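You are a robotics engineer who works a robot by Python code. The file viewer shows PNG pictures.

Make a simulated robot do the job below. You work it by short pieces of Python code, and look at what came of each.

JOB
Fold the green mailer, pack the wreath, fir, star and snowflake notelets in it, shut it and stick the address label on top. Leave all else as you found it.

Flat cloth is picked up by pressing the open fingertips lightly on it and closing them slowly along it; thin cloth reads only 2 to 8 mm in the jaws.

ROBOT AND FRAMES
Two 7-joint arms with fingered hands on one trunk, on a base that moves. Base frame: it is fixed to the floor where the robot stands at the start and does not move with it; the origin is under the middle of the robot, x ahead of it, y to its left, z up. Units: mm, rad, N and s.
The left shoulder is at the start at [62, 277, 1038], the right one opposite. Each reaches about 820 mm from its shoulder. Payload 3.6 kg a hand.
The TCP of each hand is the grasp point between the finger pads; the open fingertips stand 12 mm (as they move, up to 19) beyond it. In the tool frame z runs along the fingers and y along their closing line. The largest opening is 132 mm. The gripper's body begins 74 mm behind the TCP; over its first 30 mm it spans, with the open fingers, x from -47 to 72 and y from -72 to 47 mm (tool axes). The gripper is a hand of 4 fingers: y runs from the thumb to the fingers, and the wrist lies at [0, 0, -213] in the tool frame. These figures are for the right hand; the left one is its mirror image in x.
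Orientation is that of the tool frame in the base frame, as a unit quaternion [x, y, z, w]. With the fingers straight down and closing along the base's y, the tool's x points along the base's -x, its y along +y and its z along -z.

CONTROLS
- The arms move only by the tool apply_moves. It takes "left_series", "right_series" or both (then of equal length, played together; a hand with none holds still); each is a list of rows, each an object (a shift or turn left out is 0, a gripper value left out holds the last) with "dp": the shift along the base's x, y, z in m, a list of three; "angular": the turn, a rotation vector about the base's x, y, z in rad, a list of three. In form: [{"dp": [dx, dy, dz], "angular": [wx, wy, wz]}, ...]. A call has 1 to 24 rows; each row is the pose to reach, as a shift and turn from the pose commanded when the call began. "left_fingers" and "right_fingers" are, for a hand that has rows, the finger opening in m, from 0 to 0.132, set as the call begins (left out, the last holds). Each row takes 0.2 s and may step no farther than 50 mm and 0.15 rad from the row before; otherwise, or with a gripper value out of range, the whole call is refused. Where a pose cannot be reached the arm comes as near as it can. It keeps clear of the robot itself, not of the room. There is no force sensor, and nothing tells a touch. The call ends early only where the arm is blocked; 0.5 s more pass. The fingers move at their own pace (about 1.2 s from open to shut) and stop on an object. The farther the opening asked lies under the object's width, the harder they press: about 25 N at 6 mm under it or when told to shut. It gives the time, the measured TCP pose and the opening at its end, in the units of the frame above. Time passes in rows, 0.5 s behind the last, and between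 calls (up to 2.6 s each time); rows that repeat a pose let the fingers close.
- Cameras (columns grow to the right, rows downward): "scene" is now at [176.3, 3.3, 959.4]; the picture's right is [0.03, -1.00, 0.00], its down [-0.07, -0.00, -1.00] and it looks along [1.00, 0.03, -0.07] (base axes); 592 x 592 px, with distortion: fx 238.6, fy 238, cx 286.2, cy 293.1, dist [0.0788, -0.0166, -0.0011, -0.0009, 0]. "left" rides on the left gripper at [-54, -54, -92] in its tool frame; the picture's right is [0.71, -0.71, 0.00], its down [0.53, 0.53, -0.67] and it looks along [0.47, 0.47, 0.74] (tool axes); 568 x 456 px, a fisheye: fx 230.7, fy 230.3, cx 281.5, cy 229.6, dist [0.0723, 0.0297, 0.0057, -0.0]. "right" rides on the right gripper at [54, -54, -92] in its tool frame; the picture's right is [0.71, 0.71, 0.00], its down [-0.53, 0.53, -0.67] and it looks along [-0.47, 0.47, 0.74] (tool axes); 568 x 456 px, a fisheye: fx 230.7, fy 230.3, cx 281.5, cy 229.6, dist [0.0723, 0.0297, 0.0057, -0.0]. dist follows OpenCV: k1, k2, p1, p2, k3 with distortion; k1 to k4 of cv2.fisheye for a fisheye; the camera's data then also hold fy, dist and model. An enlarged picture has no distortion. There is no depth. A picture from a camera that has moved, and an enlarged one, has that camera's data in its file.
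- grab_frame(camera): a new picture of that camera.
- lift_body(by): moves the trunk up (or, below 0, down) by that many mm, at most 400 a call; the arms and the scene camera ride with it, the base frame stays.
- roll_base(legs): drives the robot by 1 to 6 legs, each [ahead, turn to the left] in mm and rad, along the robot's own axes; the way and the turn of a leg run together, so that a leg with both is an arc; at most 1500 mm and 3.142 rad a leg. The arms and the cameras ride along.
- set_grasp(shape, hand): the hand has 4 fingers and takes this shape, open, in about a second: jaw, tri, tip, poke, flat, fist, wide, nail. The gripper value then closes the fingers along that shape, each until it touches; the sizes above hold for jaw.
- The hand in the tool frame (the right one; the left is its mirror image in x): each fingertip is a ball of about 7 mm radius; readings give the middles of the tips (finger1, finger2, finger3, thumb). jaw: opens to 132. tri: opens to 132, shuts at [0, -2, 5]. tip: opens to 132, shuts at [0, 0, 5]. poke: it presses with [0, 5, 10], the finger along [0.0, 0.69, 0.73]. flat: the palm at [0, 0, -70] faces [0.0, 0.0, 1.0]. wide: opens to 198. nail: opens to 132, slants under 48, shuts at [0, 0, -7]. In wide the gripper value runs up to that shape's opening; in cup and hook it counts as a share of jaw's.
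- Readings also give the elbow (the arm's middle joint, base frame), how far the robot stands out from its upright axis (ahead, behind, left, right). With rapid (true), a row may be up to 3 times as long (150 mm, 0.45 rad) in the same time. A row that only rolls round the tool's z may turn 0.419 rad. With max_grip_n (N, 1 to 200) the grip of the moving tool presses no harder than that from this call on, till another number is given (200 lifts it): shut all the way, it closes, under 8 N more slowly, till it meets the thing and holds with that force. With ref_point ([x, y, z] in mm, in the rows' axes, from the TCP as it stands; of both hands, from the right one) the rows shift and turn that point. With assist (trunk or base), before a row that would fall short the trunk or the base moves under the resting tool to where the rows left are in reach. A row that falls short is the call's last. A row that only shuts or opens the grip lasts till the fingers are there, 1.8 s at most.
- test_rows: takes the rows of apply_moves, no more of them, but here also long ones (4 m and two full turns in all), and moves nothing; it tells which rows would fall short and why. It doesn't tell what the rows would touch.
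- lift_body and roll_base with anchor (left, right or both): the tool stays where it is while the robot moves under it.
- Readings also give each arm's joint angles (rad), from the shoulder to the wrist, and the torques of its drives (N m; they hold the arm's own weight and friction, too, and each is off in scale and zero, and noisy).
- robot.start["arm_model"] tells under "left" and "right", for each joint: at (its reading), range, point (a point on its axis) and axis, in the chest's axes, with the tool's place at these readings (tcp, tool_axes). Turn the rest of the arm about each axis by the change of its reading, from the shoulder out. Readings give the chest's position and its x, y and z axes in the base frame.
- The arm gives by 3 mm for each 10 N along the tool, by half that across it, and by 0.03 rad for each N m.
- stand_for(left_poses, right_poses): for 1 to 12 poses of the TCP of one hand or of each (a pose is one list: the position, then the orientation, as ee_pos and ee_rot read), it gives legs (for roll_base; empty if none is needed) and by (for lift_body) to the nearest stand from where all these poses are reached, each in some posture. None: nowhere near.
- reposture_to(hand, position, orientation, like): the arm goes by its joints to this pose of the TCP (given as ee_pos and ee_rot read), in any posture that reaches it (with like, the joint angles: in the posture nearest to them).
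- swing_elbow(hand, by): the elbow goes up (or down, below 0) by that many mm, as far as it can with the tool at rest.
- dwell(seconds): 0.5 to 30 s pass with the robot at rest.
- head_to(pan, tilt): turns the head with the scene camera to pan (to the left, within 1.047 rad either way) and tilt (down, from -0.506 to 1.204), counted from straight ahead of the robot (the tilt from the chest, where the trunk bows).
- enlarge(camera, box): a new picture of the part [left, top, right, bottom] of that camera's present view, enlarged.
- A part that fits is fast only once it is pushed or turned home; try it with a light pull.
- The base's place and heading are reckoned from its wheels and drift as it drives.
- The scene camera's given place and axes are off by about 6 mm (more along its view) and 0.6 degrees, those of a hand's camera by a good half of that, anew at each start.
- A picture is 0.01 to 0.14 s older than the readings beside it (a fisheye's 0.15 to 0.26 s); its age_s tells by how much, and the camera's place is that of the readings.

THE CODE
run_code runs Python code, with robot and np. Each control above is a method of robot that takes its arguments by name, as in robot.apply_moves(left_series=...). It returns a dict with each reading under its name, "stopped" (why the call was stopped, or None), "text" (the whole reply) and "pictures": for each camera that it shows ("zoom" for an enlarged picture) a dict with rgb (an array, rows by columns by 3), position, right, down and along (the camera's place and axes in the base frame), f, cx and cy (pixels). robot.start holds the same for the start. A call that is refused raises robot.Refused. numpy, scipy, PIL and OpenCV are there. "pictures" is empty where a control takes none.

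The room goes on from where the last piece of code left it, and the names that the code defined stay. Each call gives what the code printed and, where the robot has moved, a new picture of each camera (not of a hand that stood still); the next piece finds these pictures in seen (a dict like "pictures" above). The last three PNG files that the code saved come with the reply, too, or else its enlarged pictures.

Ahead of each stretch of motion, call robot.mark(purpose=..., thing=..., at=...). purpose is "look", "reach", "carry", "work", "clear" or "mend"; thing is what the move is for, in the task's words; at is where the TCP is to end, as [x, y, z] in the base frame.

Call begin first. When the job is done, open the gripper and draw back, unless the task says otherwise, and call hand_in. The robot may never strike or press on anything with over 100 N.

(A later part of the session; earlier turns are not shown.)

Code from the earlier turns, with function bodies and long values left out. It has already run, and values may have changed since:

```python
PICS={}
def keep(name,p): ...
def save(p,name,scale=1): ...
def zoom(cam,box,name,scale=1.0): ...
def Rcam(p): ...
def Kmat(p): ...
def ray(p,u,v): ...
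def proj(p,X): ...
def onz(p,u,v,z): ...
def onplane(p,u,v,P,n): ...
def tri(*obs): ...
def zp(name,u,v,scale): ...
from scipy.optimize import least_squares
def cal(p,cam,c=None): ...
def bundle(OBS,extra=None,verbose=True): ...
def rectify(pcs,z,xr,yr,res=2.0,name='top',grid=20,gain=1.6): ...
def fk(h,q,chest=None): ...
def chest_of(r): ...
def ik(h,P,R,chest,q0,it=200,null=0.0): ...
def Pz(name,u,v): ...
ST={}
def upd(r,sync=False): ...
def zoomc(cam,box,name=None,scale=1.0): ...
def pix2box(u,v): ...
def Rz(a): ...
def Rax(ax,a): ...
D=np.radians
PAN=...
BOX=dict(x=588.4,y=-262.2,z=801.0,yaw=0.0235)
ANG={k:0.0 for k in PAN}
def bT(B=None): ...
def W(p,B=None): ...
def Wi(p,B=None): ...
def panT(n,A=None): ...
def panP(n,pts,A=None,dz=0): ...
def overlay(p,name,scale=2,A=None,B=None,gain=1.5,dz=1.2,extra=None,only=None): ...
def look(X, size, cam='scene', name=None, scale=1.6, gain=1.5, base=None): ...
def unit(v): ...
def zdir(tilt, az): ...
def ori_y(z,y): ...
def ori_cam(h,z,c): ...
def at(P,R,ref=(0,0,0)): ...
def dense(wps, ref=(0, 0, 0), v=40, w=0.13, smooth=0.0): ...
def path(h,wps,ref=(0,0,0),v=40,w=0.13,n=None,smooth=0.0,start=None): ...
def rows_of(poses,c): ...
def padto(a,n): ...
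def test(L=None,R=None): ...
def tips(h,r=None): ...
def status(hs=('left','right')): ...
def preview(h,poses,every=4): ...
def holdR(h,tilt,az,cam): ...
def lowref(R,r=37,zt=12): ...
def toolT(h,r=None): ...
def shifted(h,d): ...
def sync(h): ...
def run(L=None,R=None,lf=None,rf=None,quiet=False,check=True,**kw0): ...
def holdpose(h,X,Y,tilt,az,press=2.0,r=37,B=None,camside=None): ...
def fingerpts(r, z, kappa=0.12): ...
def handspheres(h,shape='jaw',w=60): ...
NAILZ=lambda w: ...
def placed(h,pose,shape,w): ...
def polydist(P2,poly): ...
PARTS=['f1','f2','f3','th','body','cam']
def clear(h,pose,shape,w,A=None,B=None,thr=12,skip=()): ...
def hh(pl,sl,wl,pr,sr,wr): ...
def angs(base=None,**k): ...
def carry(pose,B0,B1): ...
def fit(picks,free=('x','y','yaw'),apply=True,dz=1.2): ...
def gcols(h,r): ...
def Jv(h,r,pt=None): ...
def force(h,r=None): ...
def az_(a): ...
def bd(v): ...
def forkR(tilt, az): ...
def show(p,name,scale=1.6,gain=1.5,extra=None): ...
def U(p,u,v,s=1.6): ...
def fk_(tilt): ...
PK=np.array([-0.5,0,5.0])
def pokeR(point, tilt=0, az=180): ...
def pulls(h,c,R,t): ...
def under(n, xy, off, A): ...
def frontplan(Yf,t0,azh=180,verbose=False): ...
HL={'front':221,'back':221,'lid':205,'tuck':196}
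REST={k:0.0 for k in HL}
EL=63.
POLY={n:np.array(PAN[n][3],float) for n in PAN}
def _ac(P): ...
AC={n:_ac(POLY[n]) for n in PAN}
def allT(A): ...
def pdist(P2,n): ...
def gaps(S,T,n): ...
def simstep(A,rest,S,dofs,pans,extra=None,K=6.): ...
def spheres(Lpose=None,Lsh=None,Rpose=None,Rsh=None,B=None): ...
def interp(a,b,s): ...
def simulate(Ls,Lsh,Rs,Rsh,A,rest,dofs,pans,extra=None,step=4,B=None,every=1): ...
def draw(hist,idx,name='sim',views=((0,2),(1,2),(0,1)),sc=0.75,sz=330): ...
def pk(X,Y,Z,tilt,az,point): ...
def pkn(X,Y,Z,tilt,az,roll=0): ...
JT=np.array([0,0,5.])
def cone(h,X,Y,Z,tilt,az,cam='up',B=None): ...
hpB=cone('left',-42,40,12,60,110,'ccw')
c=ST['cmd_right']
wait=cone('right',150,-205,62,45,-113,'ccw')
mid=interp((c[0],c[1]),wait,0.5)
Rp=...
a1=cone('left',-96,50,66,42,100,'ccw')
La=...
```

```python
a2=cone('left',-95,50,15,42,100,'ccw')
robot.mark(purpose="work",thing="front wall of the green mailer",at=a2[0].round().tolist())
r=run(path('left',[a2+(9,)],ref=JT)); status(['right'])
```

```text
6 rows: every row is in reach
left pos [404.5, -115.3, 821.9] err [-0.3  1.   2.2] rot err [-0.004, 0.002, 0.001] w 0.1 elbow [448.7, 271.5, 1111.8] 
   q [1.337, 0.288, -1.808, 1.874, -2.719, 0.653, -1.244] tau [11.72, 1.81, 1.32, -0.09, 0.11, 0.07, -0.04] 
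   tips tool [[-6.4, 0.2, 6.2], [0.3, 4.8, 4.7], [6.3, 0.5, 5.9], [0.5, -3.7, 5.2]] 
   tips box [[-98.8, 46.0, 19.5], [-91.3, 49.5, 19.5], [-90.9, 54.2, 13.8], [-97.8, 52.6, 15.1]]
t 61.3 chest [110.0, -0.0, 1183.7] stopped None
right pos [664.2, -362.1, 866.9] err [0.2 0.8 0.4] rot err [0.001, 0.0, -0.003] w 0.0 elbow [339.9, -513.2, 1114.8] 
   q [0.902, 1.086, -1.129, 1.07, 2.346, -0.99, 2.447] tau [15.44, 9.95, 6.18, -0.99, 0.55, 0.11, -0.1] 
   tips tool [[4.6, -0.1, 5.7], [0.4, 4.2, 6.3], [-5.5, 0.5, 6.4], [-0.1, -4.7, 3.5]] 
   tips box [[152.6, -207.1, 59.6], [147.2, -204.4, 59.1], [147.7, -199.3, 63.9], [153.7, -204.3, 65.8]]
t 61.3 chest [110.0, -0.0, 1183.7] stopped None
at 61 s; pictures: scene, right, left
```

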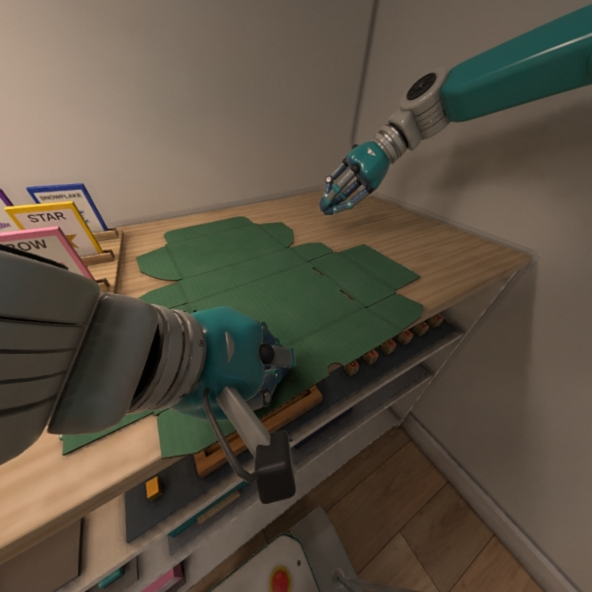

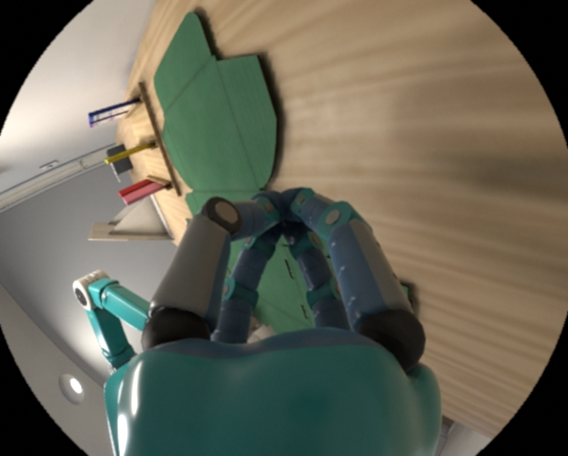

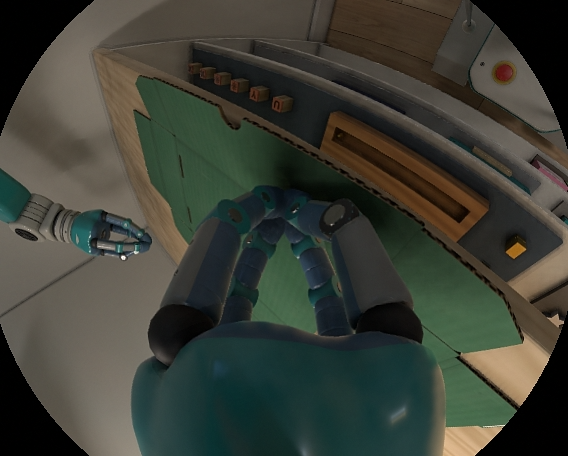

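```python
ANG['front']=10
p=zoomc('right',[130,0,330,200]); overlay(p,'a',1.8,gain=1.4); PICS['t1']=p
p=look(W([60,-130,0]),200); overlay(p,'b',1.8); PICS['t2']=p
p=zoomc('left',[90,50,290,250]); overlay(p,'c',1.8); PICS['t3']=p
```

```text
at 61 s; pictures: a.png, b.png, c.png
```

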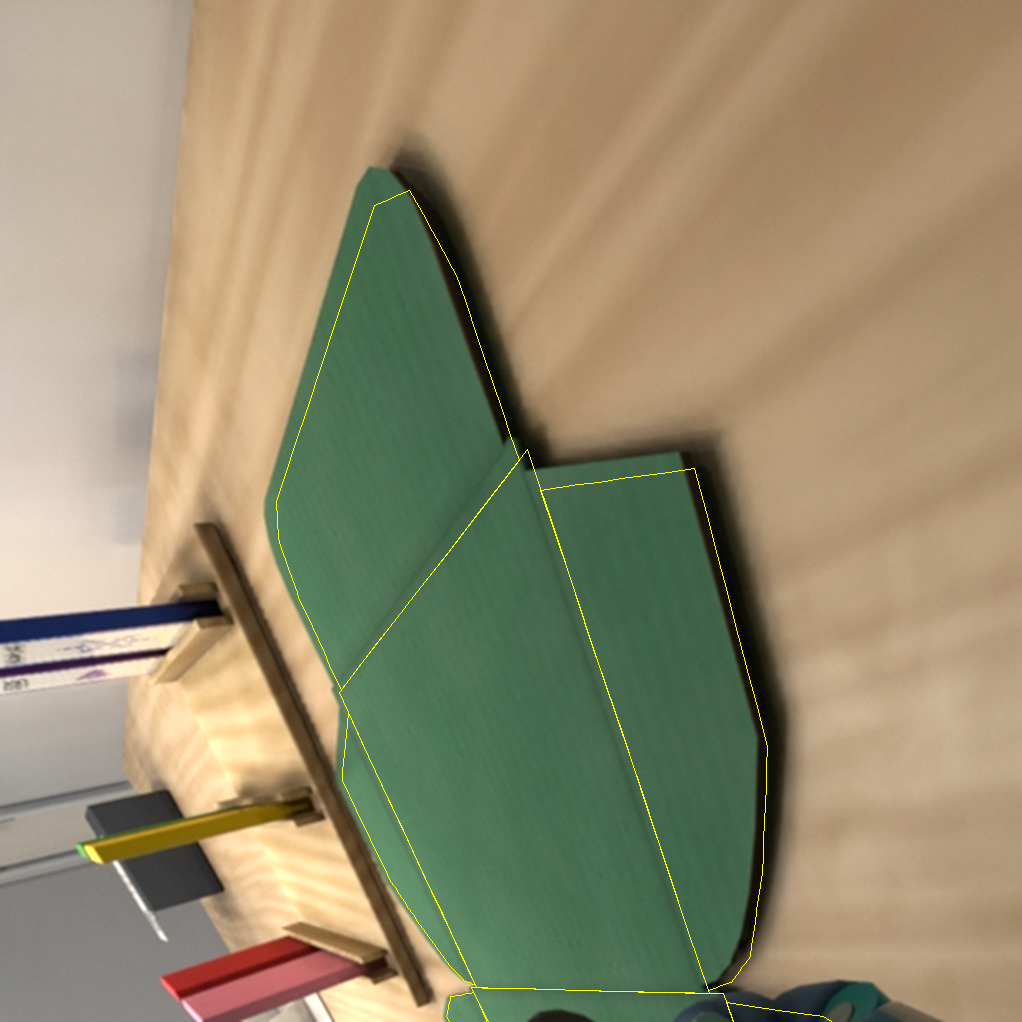

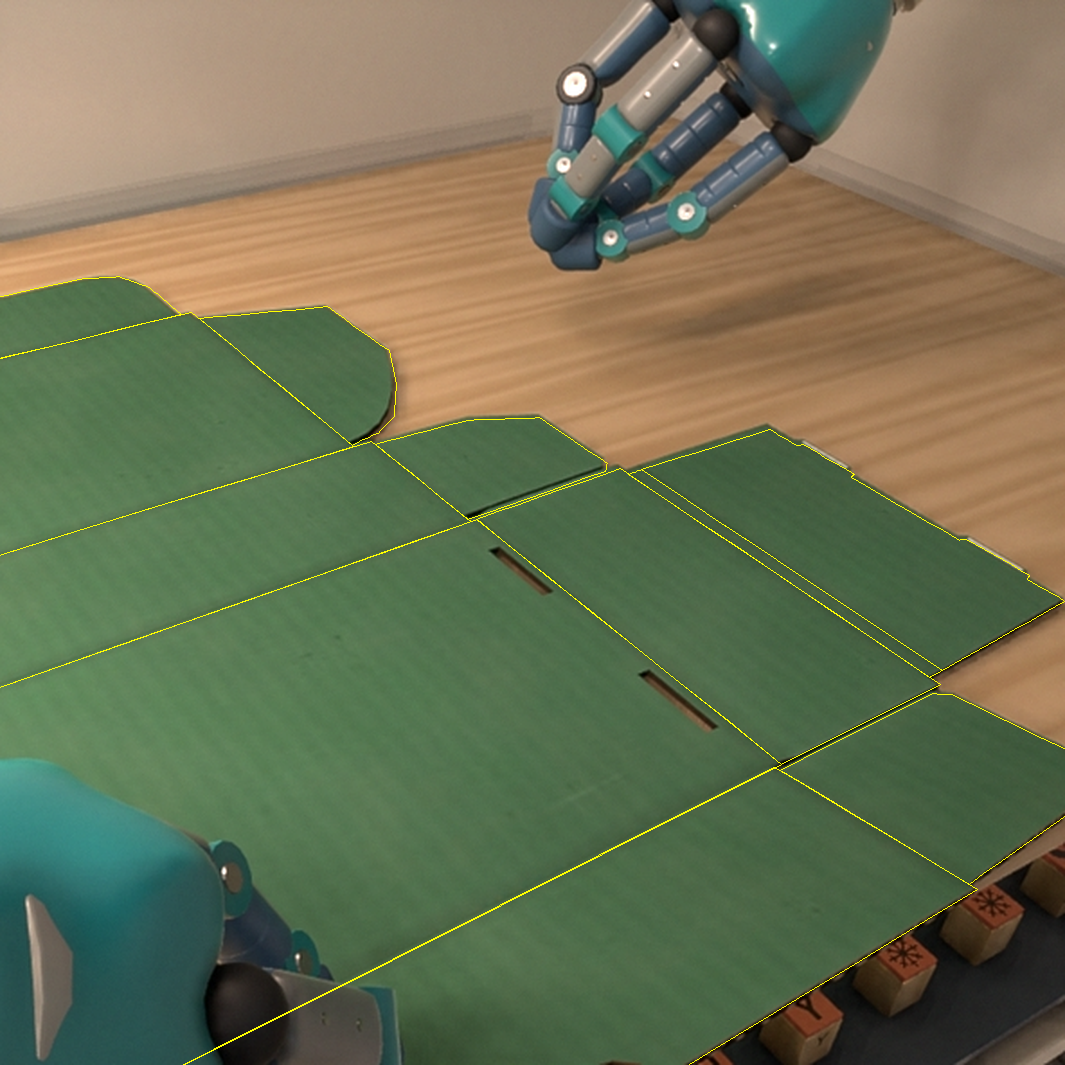

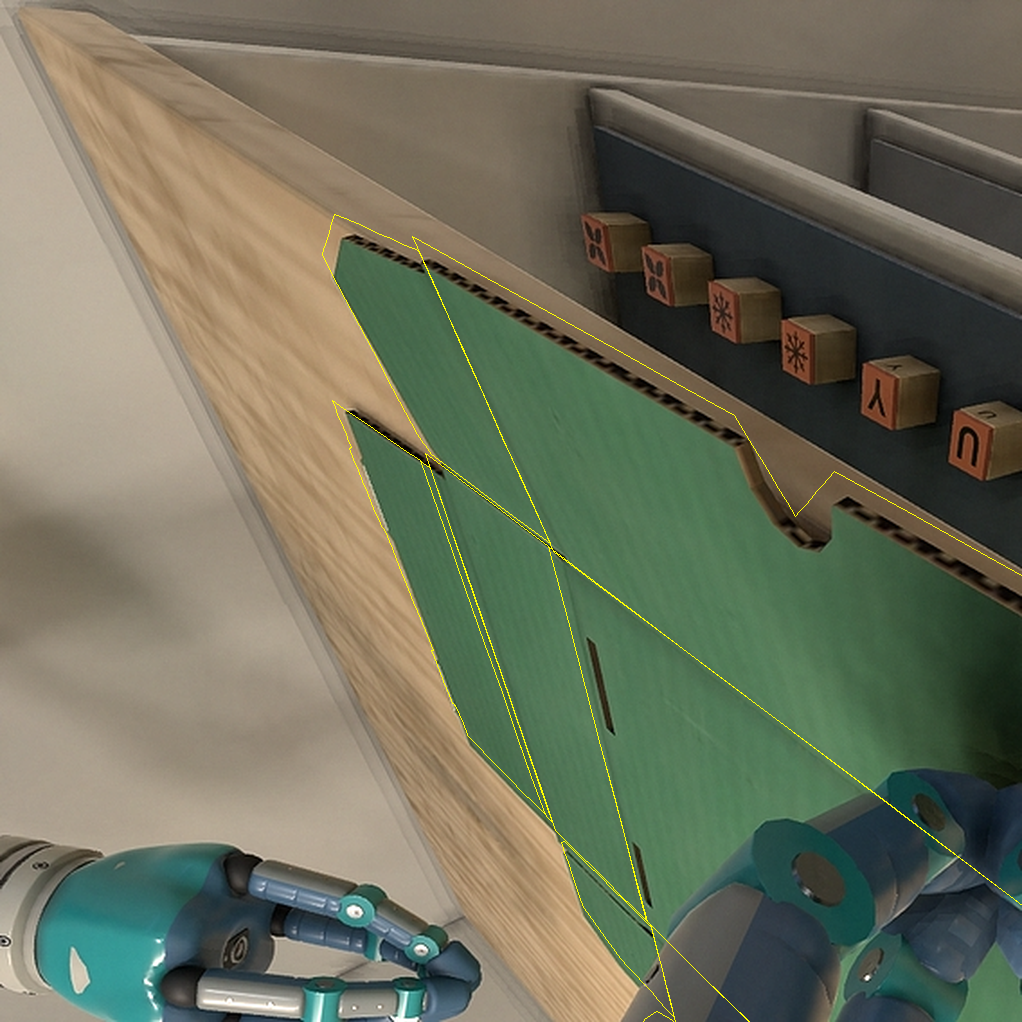

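```python
WT=7.5e-6; LIM=-2.
def allT(A):
    if 'w' in A:
        a=-np.radians(A['front']-A['w']); c,s=np.cos(a),np.sin(a); Ri=np.array([[c,0,s],[0,1,0],[-s,0,c]]); p=np.array([-72.,0,0]); T={'base':(Ri,p-Ri@p)}
    else: T={'base':(np.eye(3),np.zeros(3))}
    for n in ('front','back','lid','tuck','efL','ebL','outL','spL','inL','dL','efR','ebR','outR','spR','inR','dR'):
        par,pt,ax,_=PAN[n]; R,t=T[par]; a=np.radians(A[n]); c,s=np.cos(a),np.sin(a)
        if ax[0]: s*=ax[0]; Ri=np.array([[1,0,0],[0,c,-s],[0,s,c]])
        else: s*=ax[1]; Ri=np.array([[c,0,s],[0,1,0],[-s,0,c]])
        p=np.array([pt[0],pt[1],0.]); T[n]=(R@Ri,R@(p-Ri@p)+t)
    return T
def panT(n,A=None): return allT(A or ANG)[n]
def simstep(A,rest,S,dofs,pans,extra=None,K=6.):
    def nearof(T): d={n:np.where(gaps(S,T,n)<14)[0] for n in pans}; return {n:i for n,i in d.items() if len(i)}
    near=nearof(allT(A)); ks=np.array([1.22*HL[n] for n in dofs]); r0=np.array([rest[n] for n in dofs]); x0=np.array([A[n] for n in dofs],float)
    def res(x):
        B=dict(A); B.update(zip(dofs,x)); T=allT(B); out=[np.sqrt(ks)*np.radians(x-r0),2*np.minimum(x-LIM,0)]
        out.append([np.sqrt(2*WT*AC[n][0]*((T[n][0]@AC[n][1]+T[n][1])[2]+400)) for n in pans])
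        for n,i in near.items(): out.append(np.sqrt(K)*np.minimum(gaps(S[i],T,n),0))
        for n in pans: out.append(np.minimum((POLY[n]@T[n][0][2,:2])+T[n][1][2],0)*1.0)
        if extra: out.append(extra(B,T))
        return np.concatenate(out)
    for it in range(20):
        s=least_squares(res,x0,bounds=(x0-1.5,x0+1.5),xtol=1e-4,ftol=1e-7,max_nfev=10)
        big=np.abs(s.x-x0).max()>1.45; x0=s.x; yld=False
        for j,n in enumerate(dofs):
            if abs(x0[j]-r0[j])>EL+0.3: yld=True
            if abs(x0[j]-r0[j])>EL: r0[j]=x0[j]-np.sign(x0[j]-r0[j])*EL
        B=dict(A); B.update(zip(dofs,x0)); near=nearof(allT(B))
        if not big and not yld: break
    A.update(zip(dofs,x0)); rest.update(zip(dofs,r0)); T=allT(A); con={}
    for n,i in near.items():
        g=gaps(S[i],T,n)
        for j,gg in zip(i,g):
            if gg<-0.005: k=n+':'+('L' if S[j,5] else 'R')+PARTS[int(S[j,4])]; con[k]=round(con.get(k,0)-K*gg,1)
    return con
cr=lambda *a: cone('right',*a,'ccw')
wp=[cr(195,-178,24,52,-118),cr(198,-144,20,53,-118),cr(190,-142,60,55,-112),cr(170,-140,105,58,-100),cr(140,-136,150,62,-86),cr(135,-105,135,62,-86),cr(140,-88,90,60,-92),cr(152,-85,35,57,-98)]
Rs=path('right',wp,ref=JT,v=22,smooth=0.5)
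allp=[n for n in PAN if n not in('front','efL','efR')]
A,rest,hist=simulate(None,None,Rs,('jaw',0),angs(front=15,w=0),REST,['front','back','lid','dR','ebR'],allp,step=7)
draw(hist,[4,7,11,14,len(hist)-1]); test(R=Rs)
```

```text
0 front=17 back=-2 lid=-2 dR=-0 ebR=-1 {} minz 39.0
1 front=17 back=-2 lid=-2 dR=-0 ebR=-1 {} minz 26.0
2 front=17 back=-2 lid=-2 dR=-0 ebR=-1 {} minz 15.0
3 front=17 back=-2 lid=-2 dR=-0 ebR=-1 {} minz 11.0
4 front=21 back=-2 lid=-2 dR=2 ebR=-1 {} minz 18.0
5 front=25 back=-2 lid=-2 dR=2 ebR=-1 {'dR:Rf3': 0.1} minz 37.0
6 front=29 back=-2 lid=-2 dR=4 ebR=-1 {'dR:Rf3': 0.2} minz 57.0
7 front=33 back=-2 lid=-2 dR=6 ebR=-1 {'dR:Rf3': 0.3} minz 76.0
8 front=38 back=-2 lid=-2 dR=5 ebR=-1 {'dR:Rf3': 0.4} minz 95.0
9 front=41 back=-2 lid=-2 dR=6 ebR=-1 {'dR:Rf3': 0.5} minz 112.0
10 front=45 back=-2 lid=-2 dR=6 ebR=-0 {'dR:Rf3': 0.3} minz 128.0
11 front=47 back=-1 lid=-1 dR=7 ebR=-0 {'dR:Rf3': 0.4} minz 130.0
12 front=47 back=-1 lid=-1 dR=7 ebR=-0 {'dR:Rf3': 0.4} minz 120.0
13 front=45 back=-2 lid=-2 dR=7 ebR=-0 {'dR:Rbody': 0.6} minz 104.0
14 front=44 back=-2 lid=-2 dR=6 ebR=-1 {'dR:Rbody': 0.5} minz 85.0
15 front=40 back=-2 lid=-2 dR=5 ebR=-1 {'dR:Rbody': 0.4} minz 65.0
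16 front=35 back=-2 lid=-2 dR=3 ebR=-1 {'dR:Rbody': 0.5} minz 44.0
17 front=31 back=-2 lid=-2 dR=3 ebR=-1 {'dR:Rbody': 0.3} minz 24.0
rest {'front': 54, 'back': 0, 'lid': 0, 'dR': 0, 'ebR': 0}
18 rows: every row is in reach
at 61 s; pictures: scene, sim.png
```

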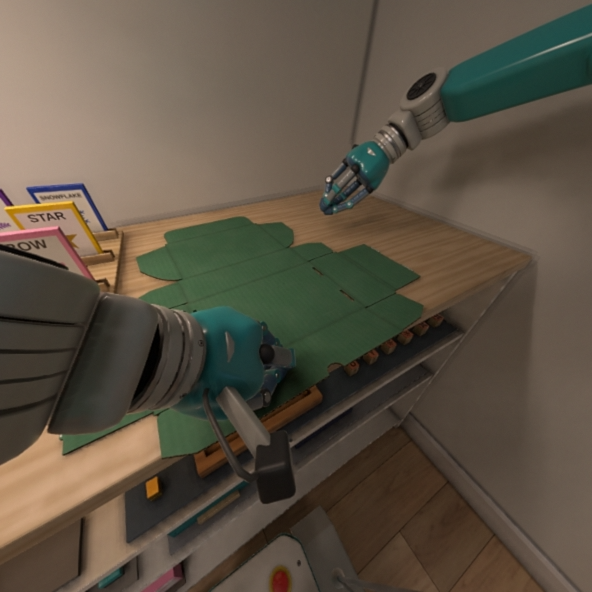

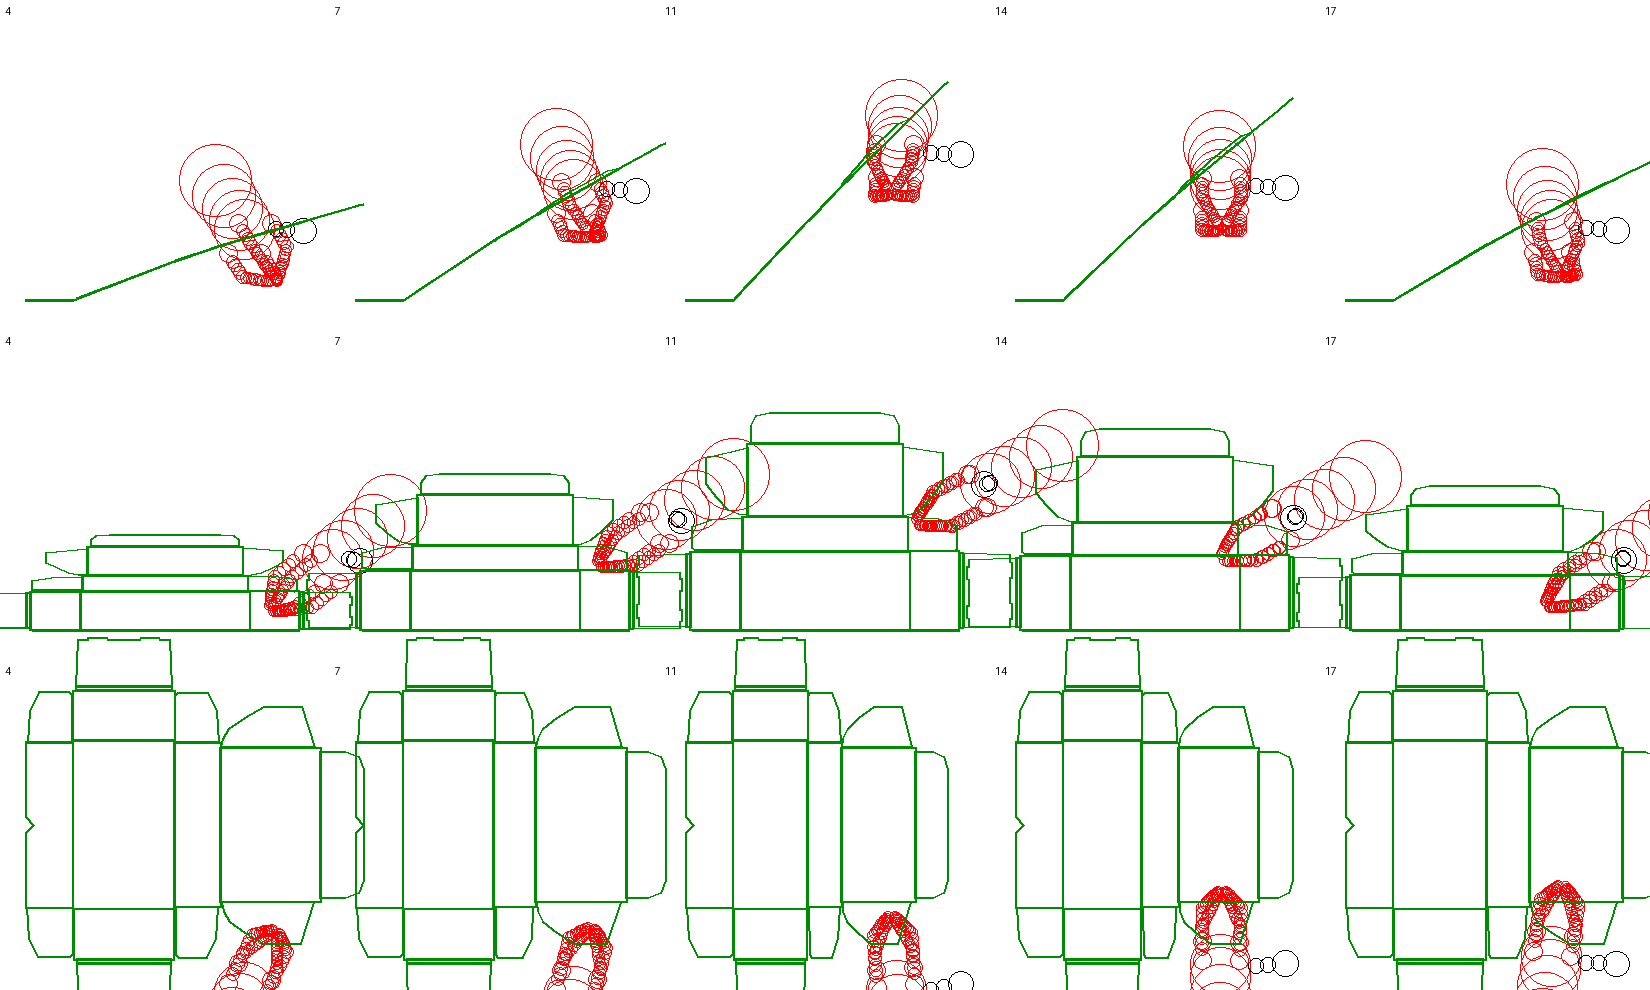

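```python
r=run(path('left',[shifted('left',[0,0,-10])+(4,)]))
p=zoomc('right',[110,0,350,240]); overlay(p,'a',1.8,gain=1.4,A=angs(front=14,w=0)); PICS['t1']=p
p=look(W([90,-130,30]),200); overlay(p,'b',1.8,A=angs(front=14,w=0)); PICS['t2']=p
```

```text
3 rows: every row is in reach
left pos [405.3, -116.5, 816.8] err [ 0.5 -0.2  7.1] rot err [-0.003, -0.004, -0.001] w 0.1 elbow [447.5, 271.8, 1103.0] 
   q [1.323, 0.283, -1.812, 1.861, -2.733, 0.649, -1.248] tau [8.24, 1.93, -1.23, -1.06, 0.51, 0.44, 0.0] 
   tips tool [[-6.4, 0.2, 6.2], [0.3, 4.8, 4.7], [5.1, -0.1, 5.7], [0.5, -3.7, 5.2]] 
   tips box [[-98.1, 44.8, 14.3], [-90.6, 48.2, 14.5], [-91.4, 52.5, 9.1], [-97.1, 51.4, 9.9]]
t 62.2 chest [109.2, 0.6, 1184.2] stopped None
at 62 s; pictures: scene, left, a.png, b.png
```

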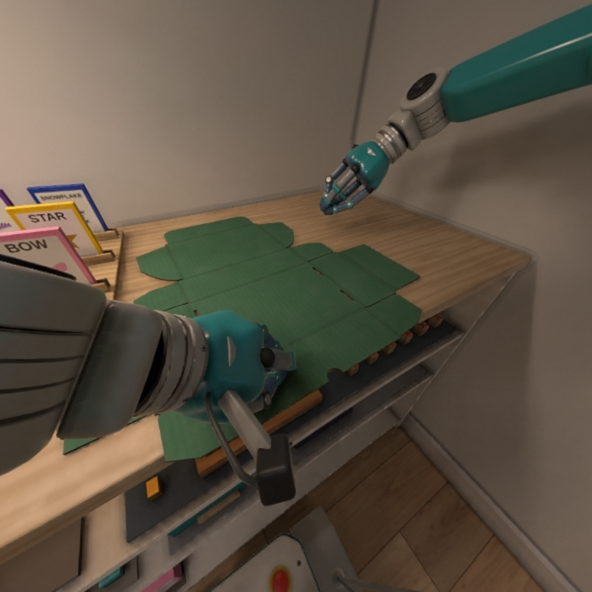

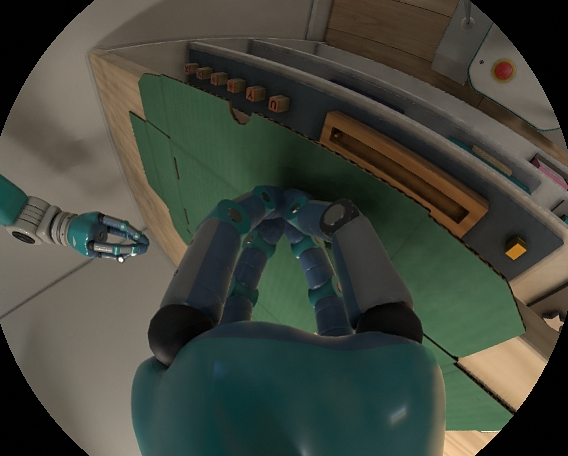

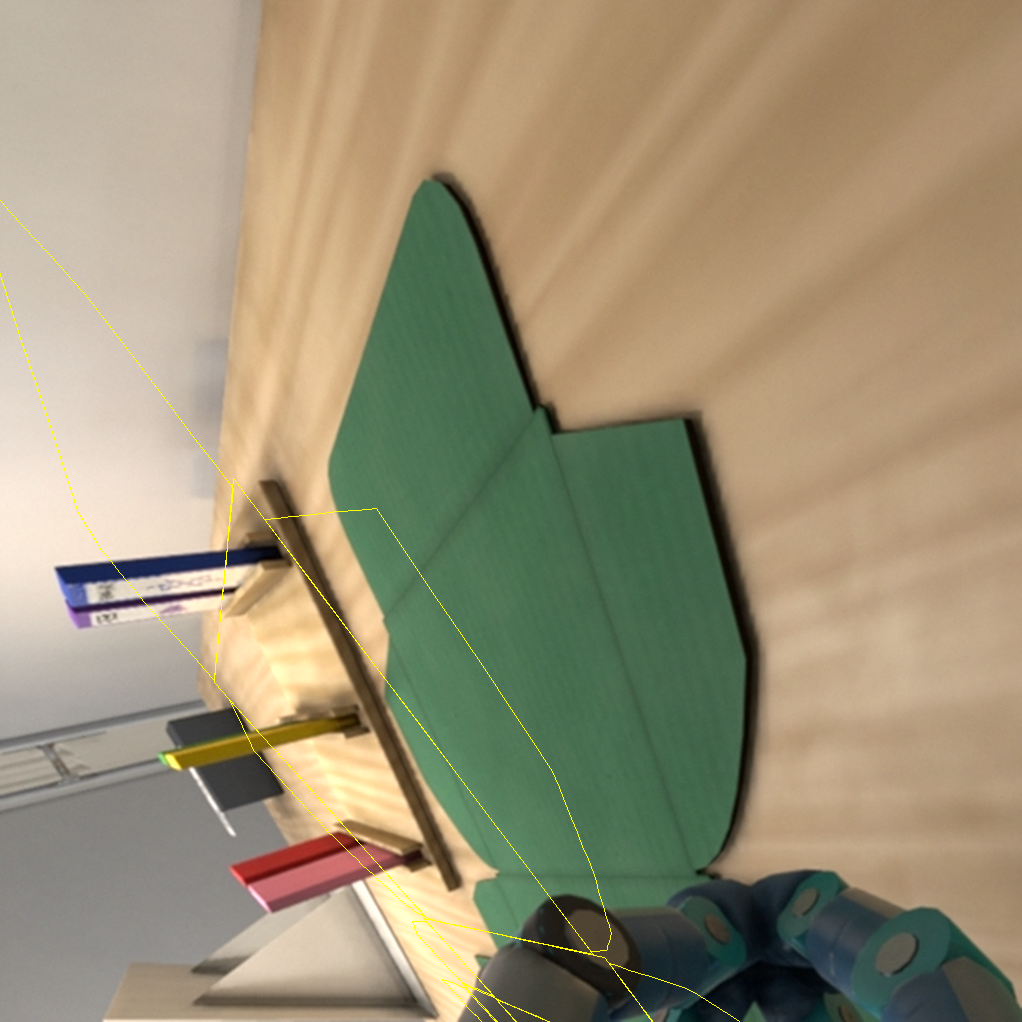

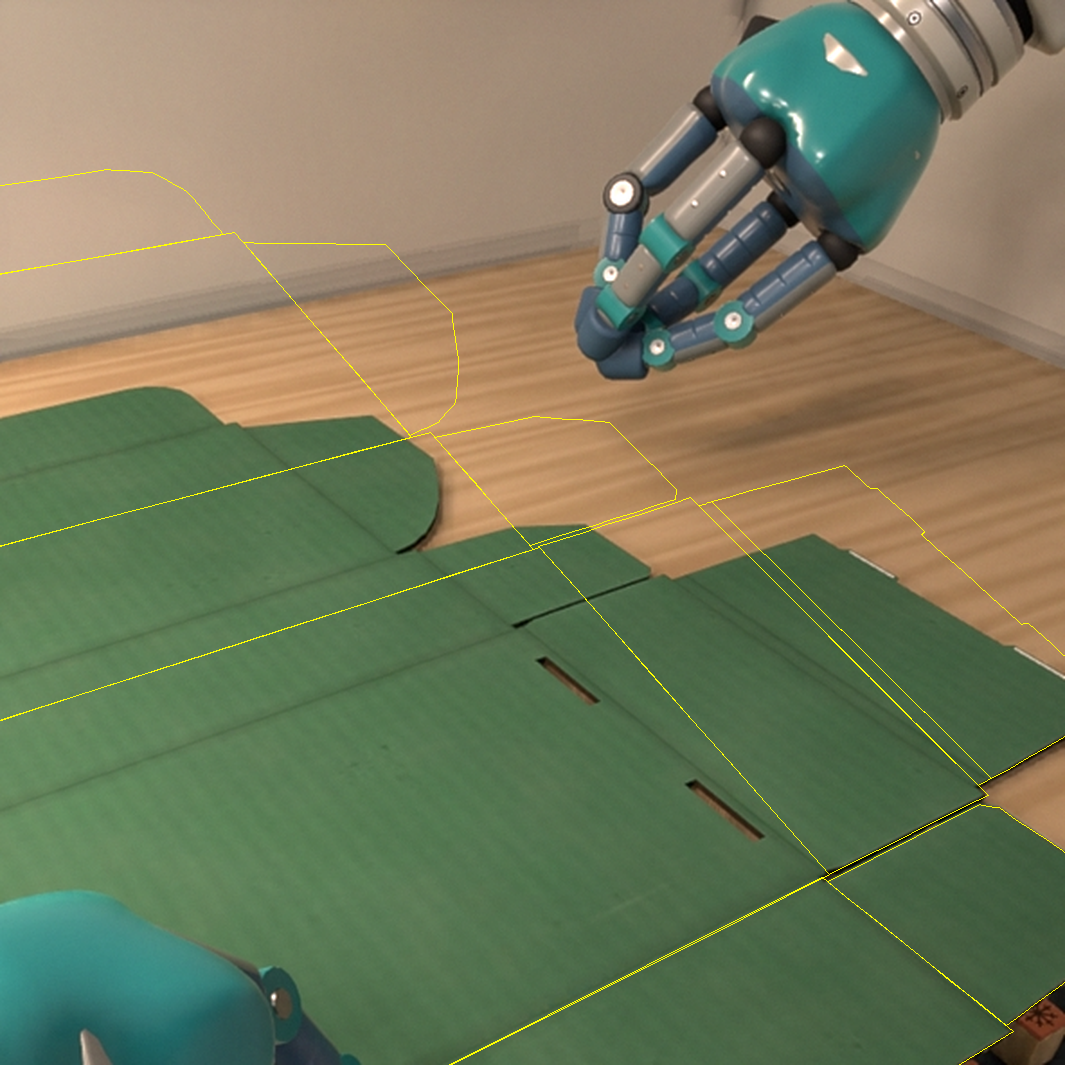

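```python
robot.mark(purpose="clear",thing="front wall of the green mailer",at=a1[0].round().tolist())
r=run(path('left',[shifted('left',[0,0,14])+(8,),cone('left',-96,50,58,42,100,'ccw')+(16,)],ref=JT))
p=look(W([-60,-130,10]),200); overlay(p,'b',1.8,A=angs(front=30)); PICS['t2']=p
```

```text
5 rows: every row is in reach
left pos [404.4, -117.3, 864.3] err [ 0.6 -1.   1.6] rot err [0.001, -0.001, 0.005] w 0.1 elbow [458.4, 268.6, 1149.1] 
   q [1.45, 0.318, -1.773, 1.967, -2.63, 0.691, -1.218] tau [12.25, 2.75, 3.27, 0.97, -0.37, -0.37, -0.02] 
   tips tool [[-6.4, 0.2, 6.2], [0.3, 4.8, 4.7], [5.3, 0.2, 5.8], [0.5, -3.5, 6.3]] 
   tips box [[-99.0, 44.0, 61.8], [-91.5, 47.5, 61.9], [-92.0, 51.8, 56.6], [-97.7, 49.8, 56.7]]
t 63.8 chest [109.5, -1.0, 1183.5] stopped None
at 64 s; pictures: scene, left, b.png
```

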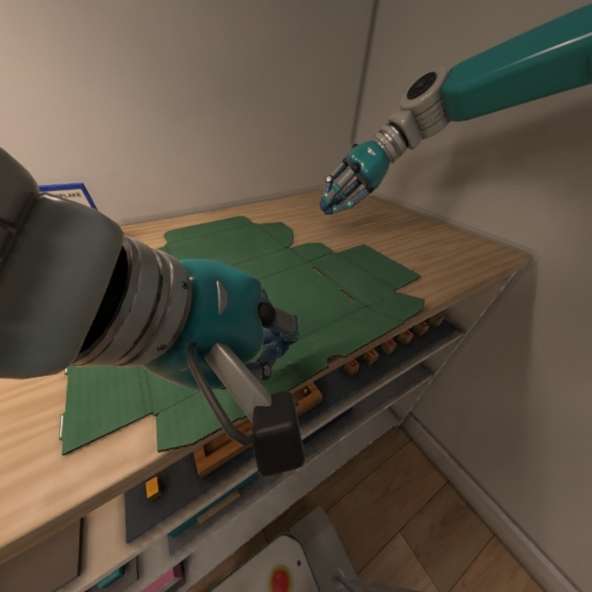

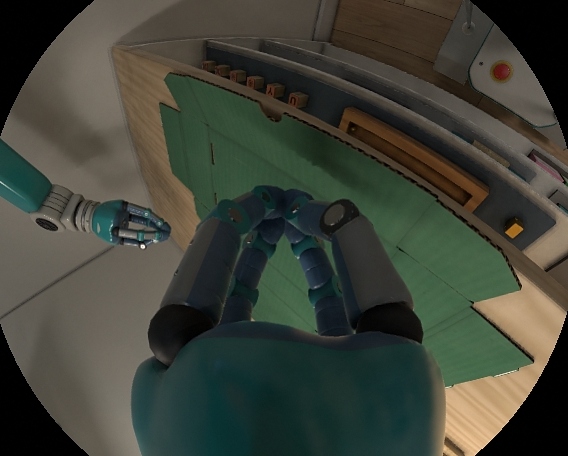

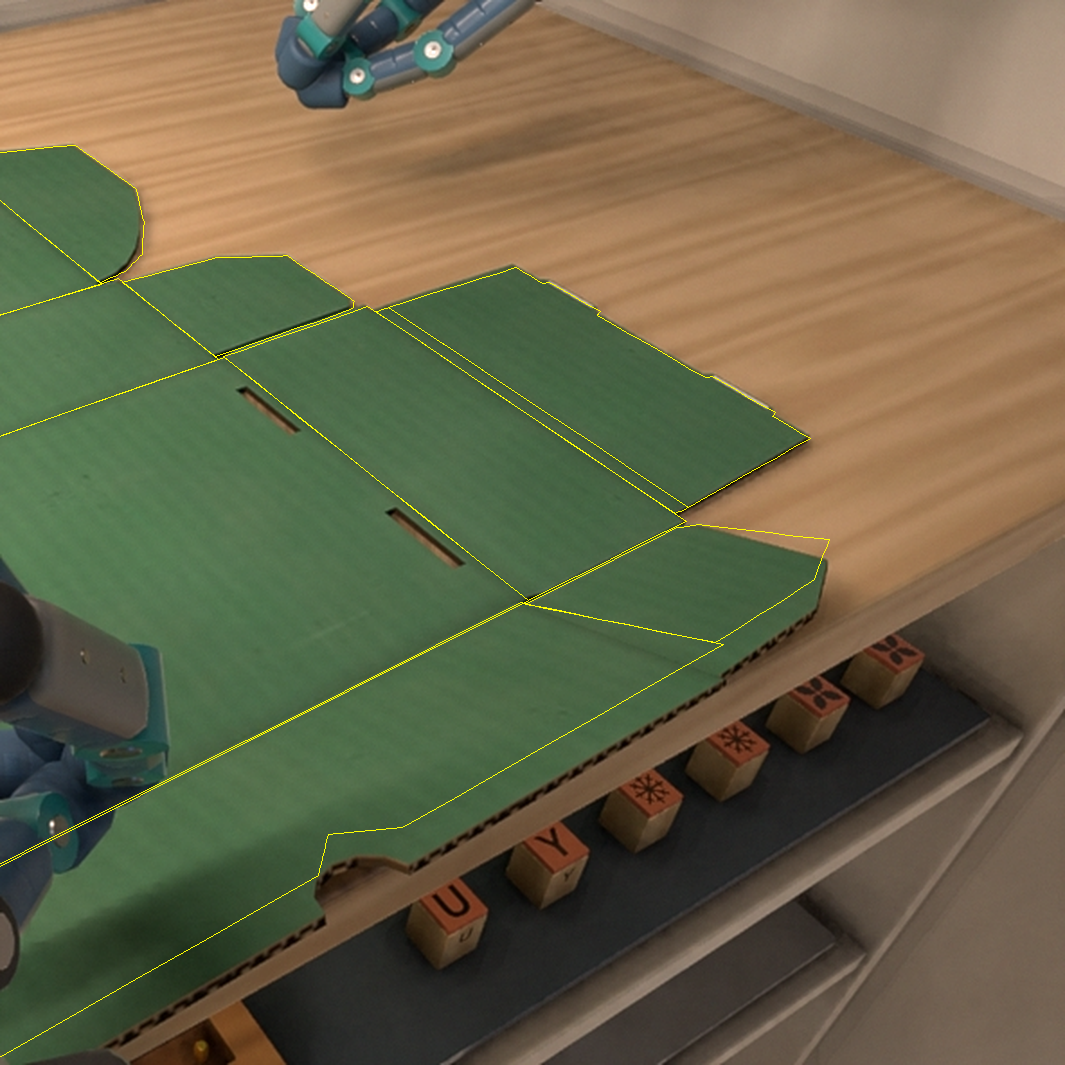

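```python
t2=PICS['t2']
fit([(t2,810,437,1.8,'inR',(-65,-247.7)),(t2,513,265,1.8,'inR',(65,-247.7)),(t2,386,512,1.8,'base',(-22.2,-104.8)),(t2,298,430,1.8,'base',(23.4,-108.8)),(t2,827,561,1.8,'efR',(-118.4,-177)),(t2,724,677,1.8,'front',(-135.7,-110.5)),(t2,412,866,1.8,'front',(-135.7,-11)),(t2,323,917,1.8,'front',(-135.7,11))],free=('x','y','yaw','front'))
```

```text
{'x': 503.8, 'y': -163.5, 'yaw': 0.0618, 'front': 21.5} res mm [0.9 0.7 0.5 0.7 0.3 0.4 0.6 0.7]
at 64 s; pictures: none, as the robot has not moved
```

```python
sync('right'); REST['front']=21.5
Yf=50
def lp(X,Y,Z,tilt=6,az=150,point=0): return at(W([X,Y,Z]),pokeR(point,tilt,az),PK)
hR=cone('right',38,-45,11.5-9,38,-95,'ccw')
Ra=path('right',[cone('right',70,-90,50,40,-100,'ccw'),(hR[0]+[0,0,17],hR[1],25),hR+(6,)],ref=JT,smooth=0.4)
La=path('left',[lp(-135,Yf,55),lp(-147,Yf,30)+(20,),lp(-143,Yf,10)+(12,),lp(-131,Yf,10)+(10,)],ref=PK,smooth=0.3)
wp=[]
for t,rho,off in ((25,56,10),(40,54,8.5),(55,53,8.5),(70,52,8.5),(85,51,8),(100,51,7.5),(115,51,7),(130,51,7),(145,51,7),(160,51,7),(174,51,6)):
    A=angs(front=t); ps=lp(*under('front',(-72-rho,Yf),off,A)); wp.append(ps+(12,))
    print(t,clear('left',ps,'poke',0,A,thr=5),clear('right',(hR[0]+[0,0,9],hR[1]),'jaw',0,A,thr=8,skip=['base']),hh(ps,'poke',0,hR,'jaw',0))
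Lb=path('left',wp,ref=PK,start=La[-1]); n=max(len(La),len(Ra)); test(padto(La,n)+Lb,Ra); print([clear('left',x,'poke',0,thr=5) for x in La])
```

```text
25 {'front:f3': 2.3, 'front:th': -0.9} {} (114.1, 'f2', 'f3')
40 {'front:f3': 1.9, 'front:th': -0.0} {} (111.5, 'f2', 'f3')
55 {'front:f3': 1.4, 'front:th': 0.0} {} (108.9, 'f2', 'f3')
70 {'front:f3': 2.6, 'front:th': 0.0} {} (105.8, 'f2', 'f3')
85 {'front:f3': 4.8, 'front:th': -0.5} {} (100.4, 'f1', 'f3')
100 {'front:th': -1.0} {} (89.3, 'f1', 'f3')
115 {'front:th': -1.5} {} (77.7, 'f1', 'f3')
130 {'front:th': -1.5} {} (66.6, 'f1', 'f3')
145 {'front:th': -1.5} {} (55.8, 'f1', 'f3')
160 {'front:th': -1.5} {} (45.9, 'f1', 'f3')
174 {'base:th': 2.8, 'front:th': -2.5} {} (39.2, 'f1', 'f3')
25 rows: every row is in reach
[{}, {}, {}, {}, {}, {}, {}, {}, {}, {}, {}, {'front:f3': 1.5, 'front:th': 1.6}]
at 64 s; pictures: scene
```

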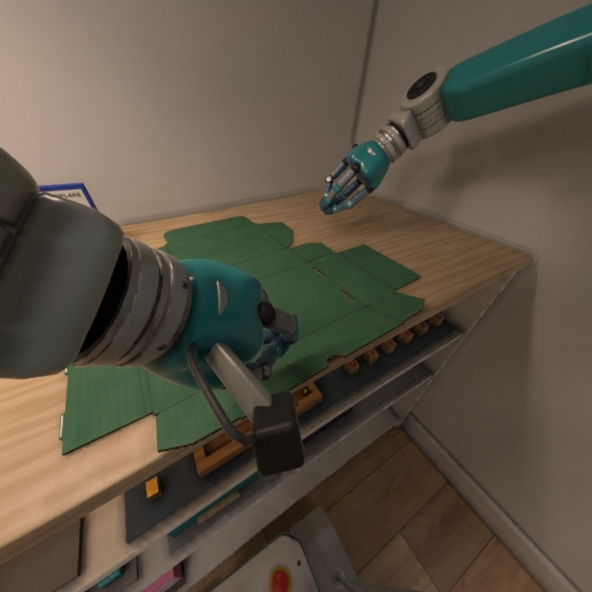

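```python
def lp(X,Y,Z,tilt=6,az=180,point=0): return at(W([X,Y,Z]),pokeR(point,tilt,az),PK)
hR=cone('right',32,-28,11.5-11,38,-95,'ccw')
Ra=path('right',[cone('right',70,-90,50,40,-100,'ccw'),(hR[0]+[0,0,19],hR[1],25),hR+(6,)],ref=JT,smooth=0.4)
La=path('left',[lp(-135,Yf,55,12,150),lp(-147,Yf,30)+(20,),lp(-143,Yf,10)+(12,),lp(-131,Yf,10)+(10,)],ref=PK,smooth=0.3)
wp=[lp(*under('front',(-72-rho,Yf),off,angs(front=t)))+(12,) for t,rho,off in ((25,56,10),(40,54,8.5),(55,53,8.5),(70,52,8),(85,51,7.5),(100,51,7),(115,51,6.5),(130,51,6.5),(145,51,6),(160,51,5.5),(174,51,5))]
Lb=path('left',wp,ref=PK,start=La[-1]); n=max(len(La),len(Ra))
print([clear('right',(hR[0]+[0,0,11],hR[1]),'jaw',0,angs(front=t),thr=8,skip=['base']) for t in (150,160,174)],hh(Lb[-1],'poke',0,hR,'jaw',0))
if test(padto(La,n)+Lb,Ra):
    robot.mark(purpose="mend",thing="front wall of the green mailer",at=La[-1][0].round().tolist())
    upd(robot.set_grasp(shape='poke',hand='left'))
    r=run(La,Ra)
    p=look(W([-60,60,10]),260); overlay(p,'b',1.8); PICS['t2']=p
```

```text
[{}, {'front:f2': 5.6}, {}] (22.6, 'f1', 'f3')
24 rows: every row is in reach
11 rows: every row is in reach
left pos [370.3, -121.8, 816.8] err [ 0.9 -0.5  0.8] rot err [-0.001, 0.003, 0.006] w 0.1 elbow [414.7, 149.0, 1093.8] 
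   q [1.358, -0.106, -1.553, 1.504, -1.983, 1.419, -1.148] tau [11.31, 0.52, 3.55, 0.68, -0.09, -0.12, -0.05] 
   tips tool [[-18.8, 0.1, -27.0], [-0.4, 19.6, -26.5], [18.9, 0.0, -26.7], [-0.4, 0.9, 7.1]] 
   tips box [[-133.2, 31.1, 42.7], [-113.8, 49.6, 44.2], [-133.5, 68.8, 42.3], [-129.0, 49.5, 8.8]]
right pos [536.5, -193.8, 816.1] err [-0.8 -1.2 10.7] rot err [0.003, -0.006, -0.005] w 0.0 elbow [354.0, -505.5, 1119.7] 
   q [0.995, 1.07, -1.442, 1.7, 1.955, -0.646, 2.841] tau [5.73, 5.4, -0.2, -2.81, -1.85, -0.22, -0.08] 
   tips tool [[4.6, -0.1, 5.7], [0.4, 4.2, 6.3], [-5.5, 0.5, 6.4], [-0.1, -4.7, 3.5]] 
   tips box [[34.3, -31.5, 8.7], [28.3, -30.7, 8.1], [27.2, -25.1, 12.2], [34.5, -27.7, 14.5]]
t 69.2 chest [107.3, -0.5, 1182.8] stopped None
at 69 s; pictures: scene, right, left, b.png
```

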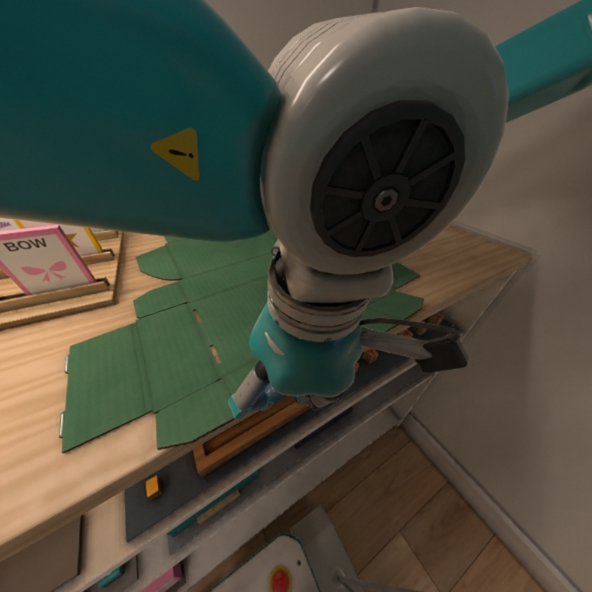

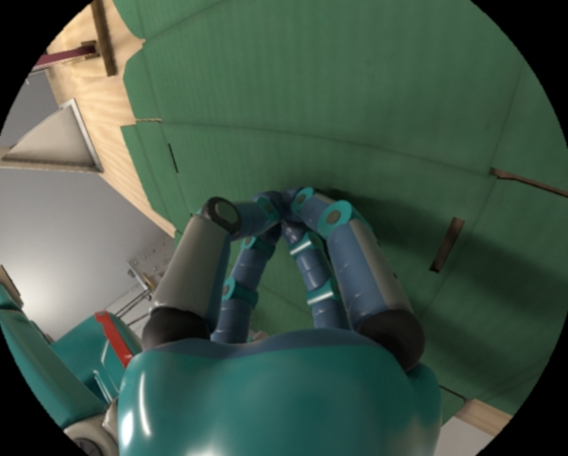

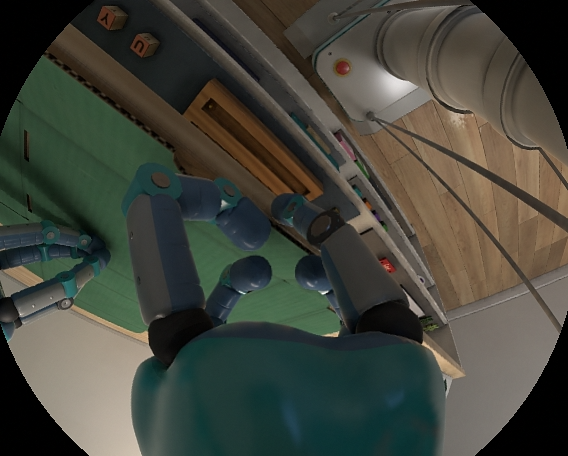

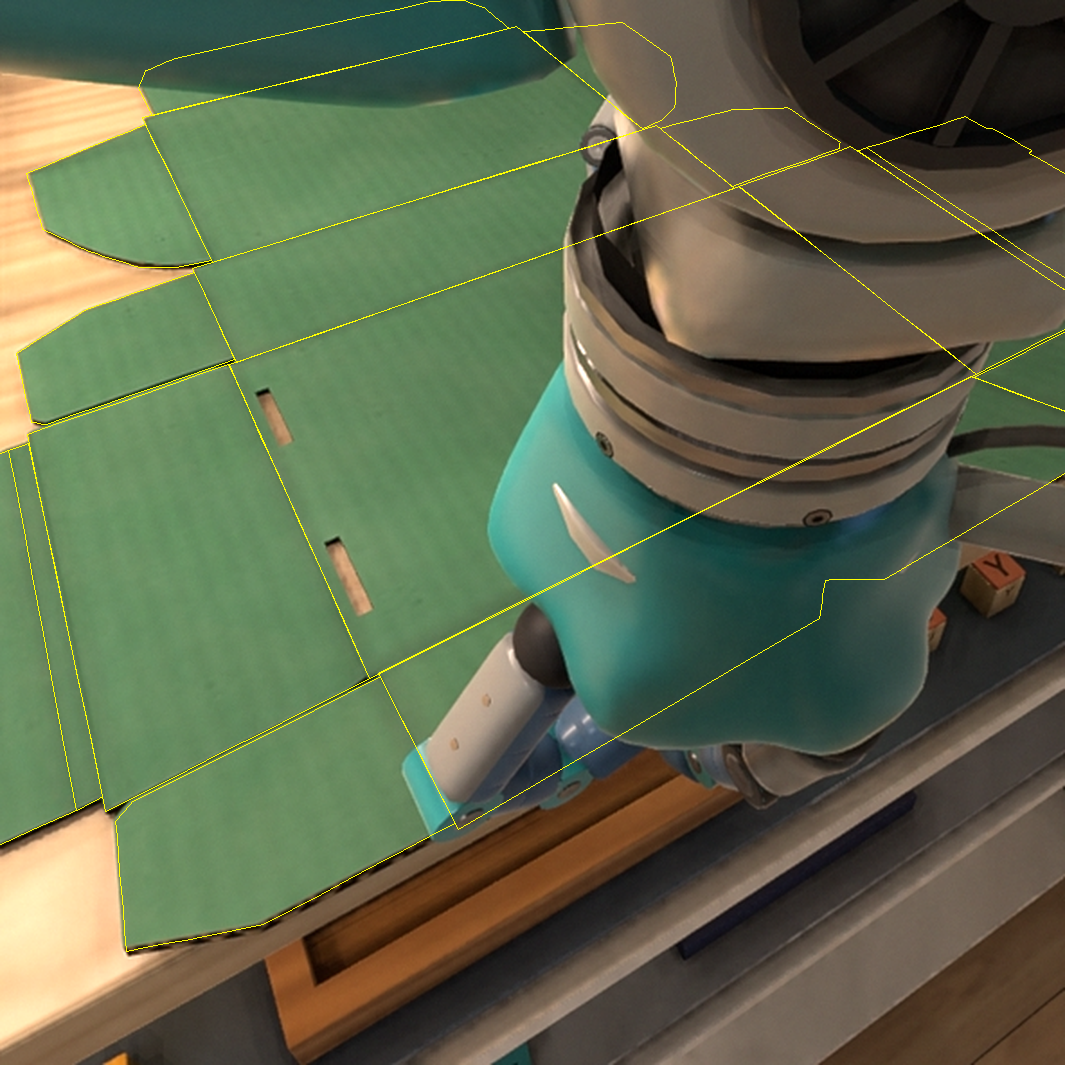

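```python
robot.mark(purpose="work",thing="front wall of the green mailer",at=Lb[-1][0].round().tolist())
r=run(Lb+[Lb[-1]]*3); status(['right'])
ANG['front']=170; p=look(W([-40,110,10]),220); overlay(p,'b',1.8); PICS['t2']=p
```

```text
16 rows: every row is in reach
left pos [468.5, -118.3, 831.9] err [-9.9 -3.8 15.6] rot err [-0.009, 0.002, -0.001] w 0.1 elbow [426.3, 165.9, 1111.9] 
   q [1.405, -0.051, -1.489, 1.253, -1.888, 1.353, -1.468] tau [8.15, 9.15, -3.6, -7.76, -3.42, -1.07, 0.04] 
   tips tool [[-18.8, 0.1, -27.0], [-0.4, 19.6, -26.5], [18.9, 0.0, -26.7], [0.4, 8.9, -1.5]] 
   tips box [[-35.1, 28.8, 57.9], [-15.6, 47.2, 59.3], [-35.1, 66.5, 57.3], [-23.7, 47.7, 33.3]]
t 72.9 chest [106.0, 1.3, 1183.1] stopped None
right pos [538.7, -194.4, 817.1] err [ 1.4 -1.8 11.7] rot err [0.002, -0.02, -0.003] w 0.0 elbow [352.2, -504.8, 1120.1] 
   q [0.991, 1.065, -1.436, 1.686, 1.955, -0.644, 2.827] tau [4.38, 2.92, -1.25, 0.21, -0.31, -1.42, -0.12] 
   tips tool [[4.6, -0.1, 5.7], [0.4, 4.2, 6.3], [-5.5, 0.5, 6.4], [-0.1, -4.7, 3.5]] 
   tips box [[36.5, -32.3, 9.7], [30.6, -31.4, 9.1], [29.4, -25.9, 13.2], [36.7, -28.4, 15.5]]
t 72.9 chest [106.0, 1.3, 1183.1] stopped None
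at 73 s; pictures: scene, left, b.png
```

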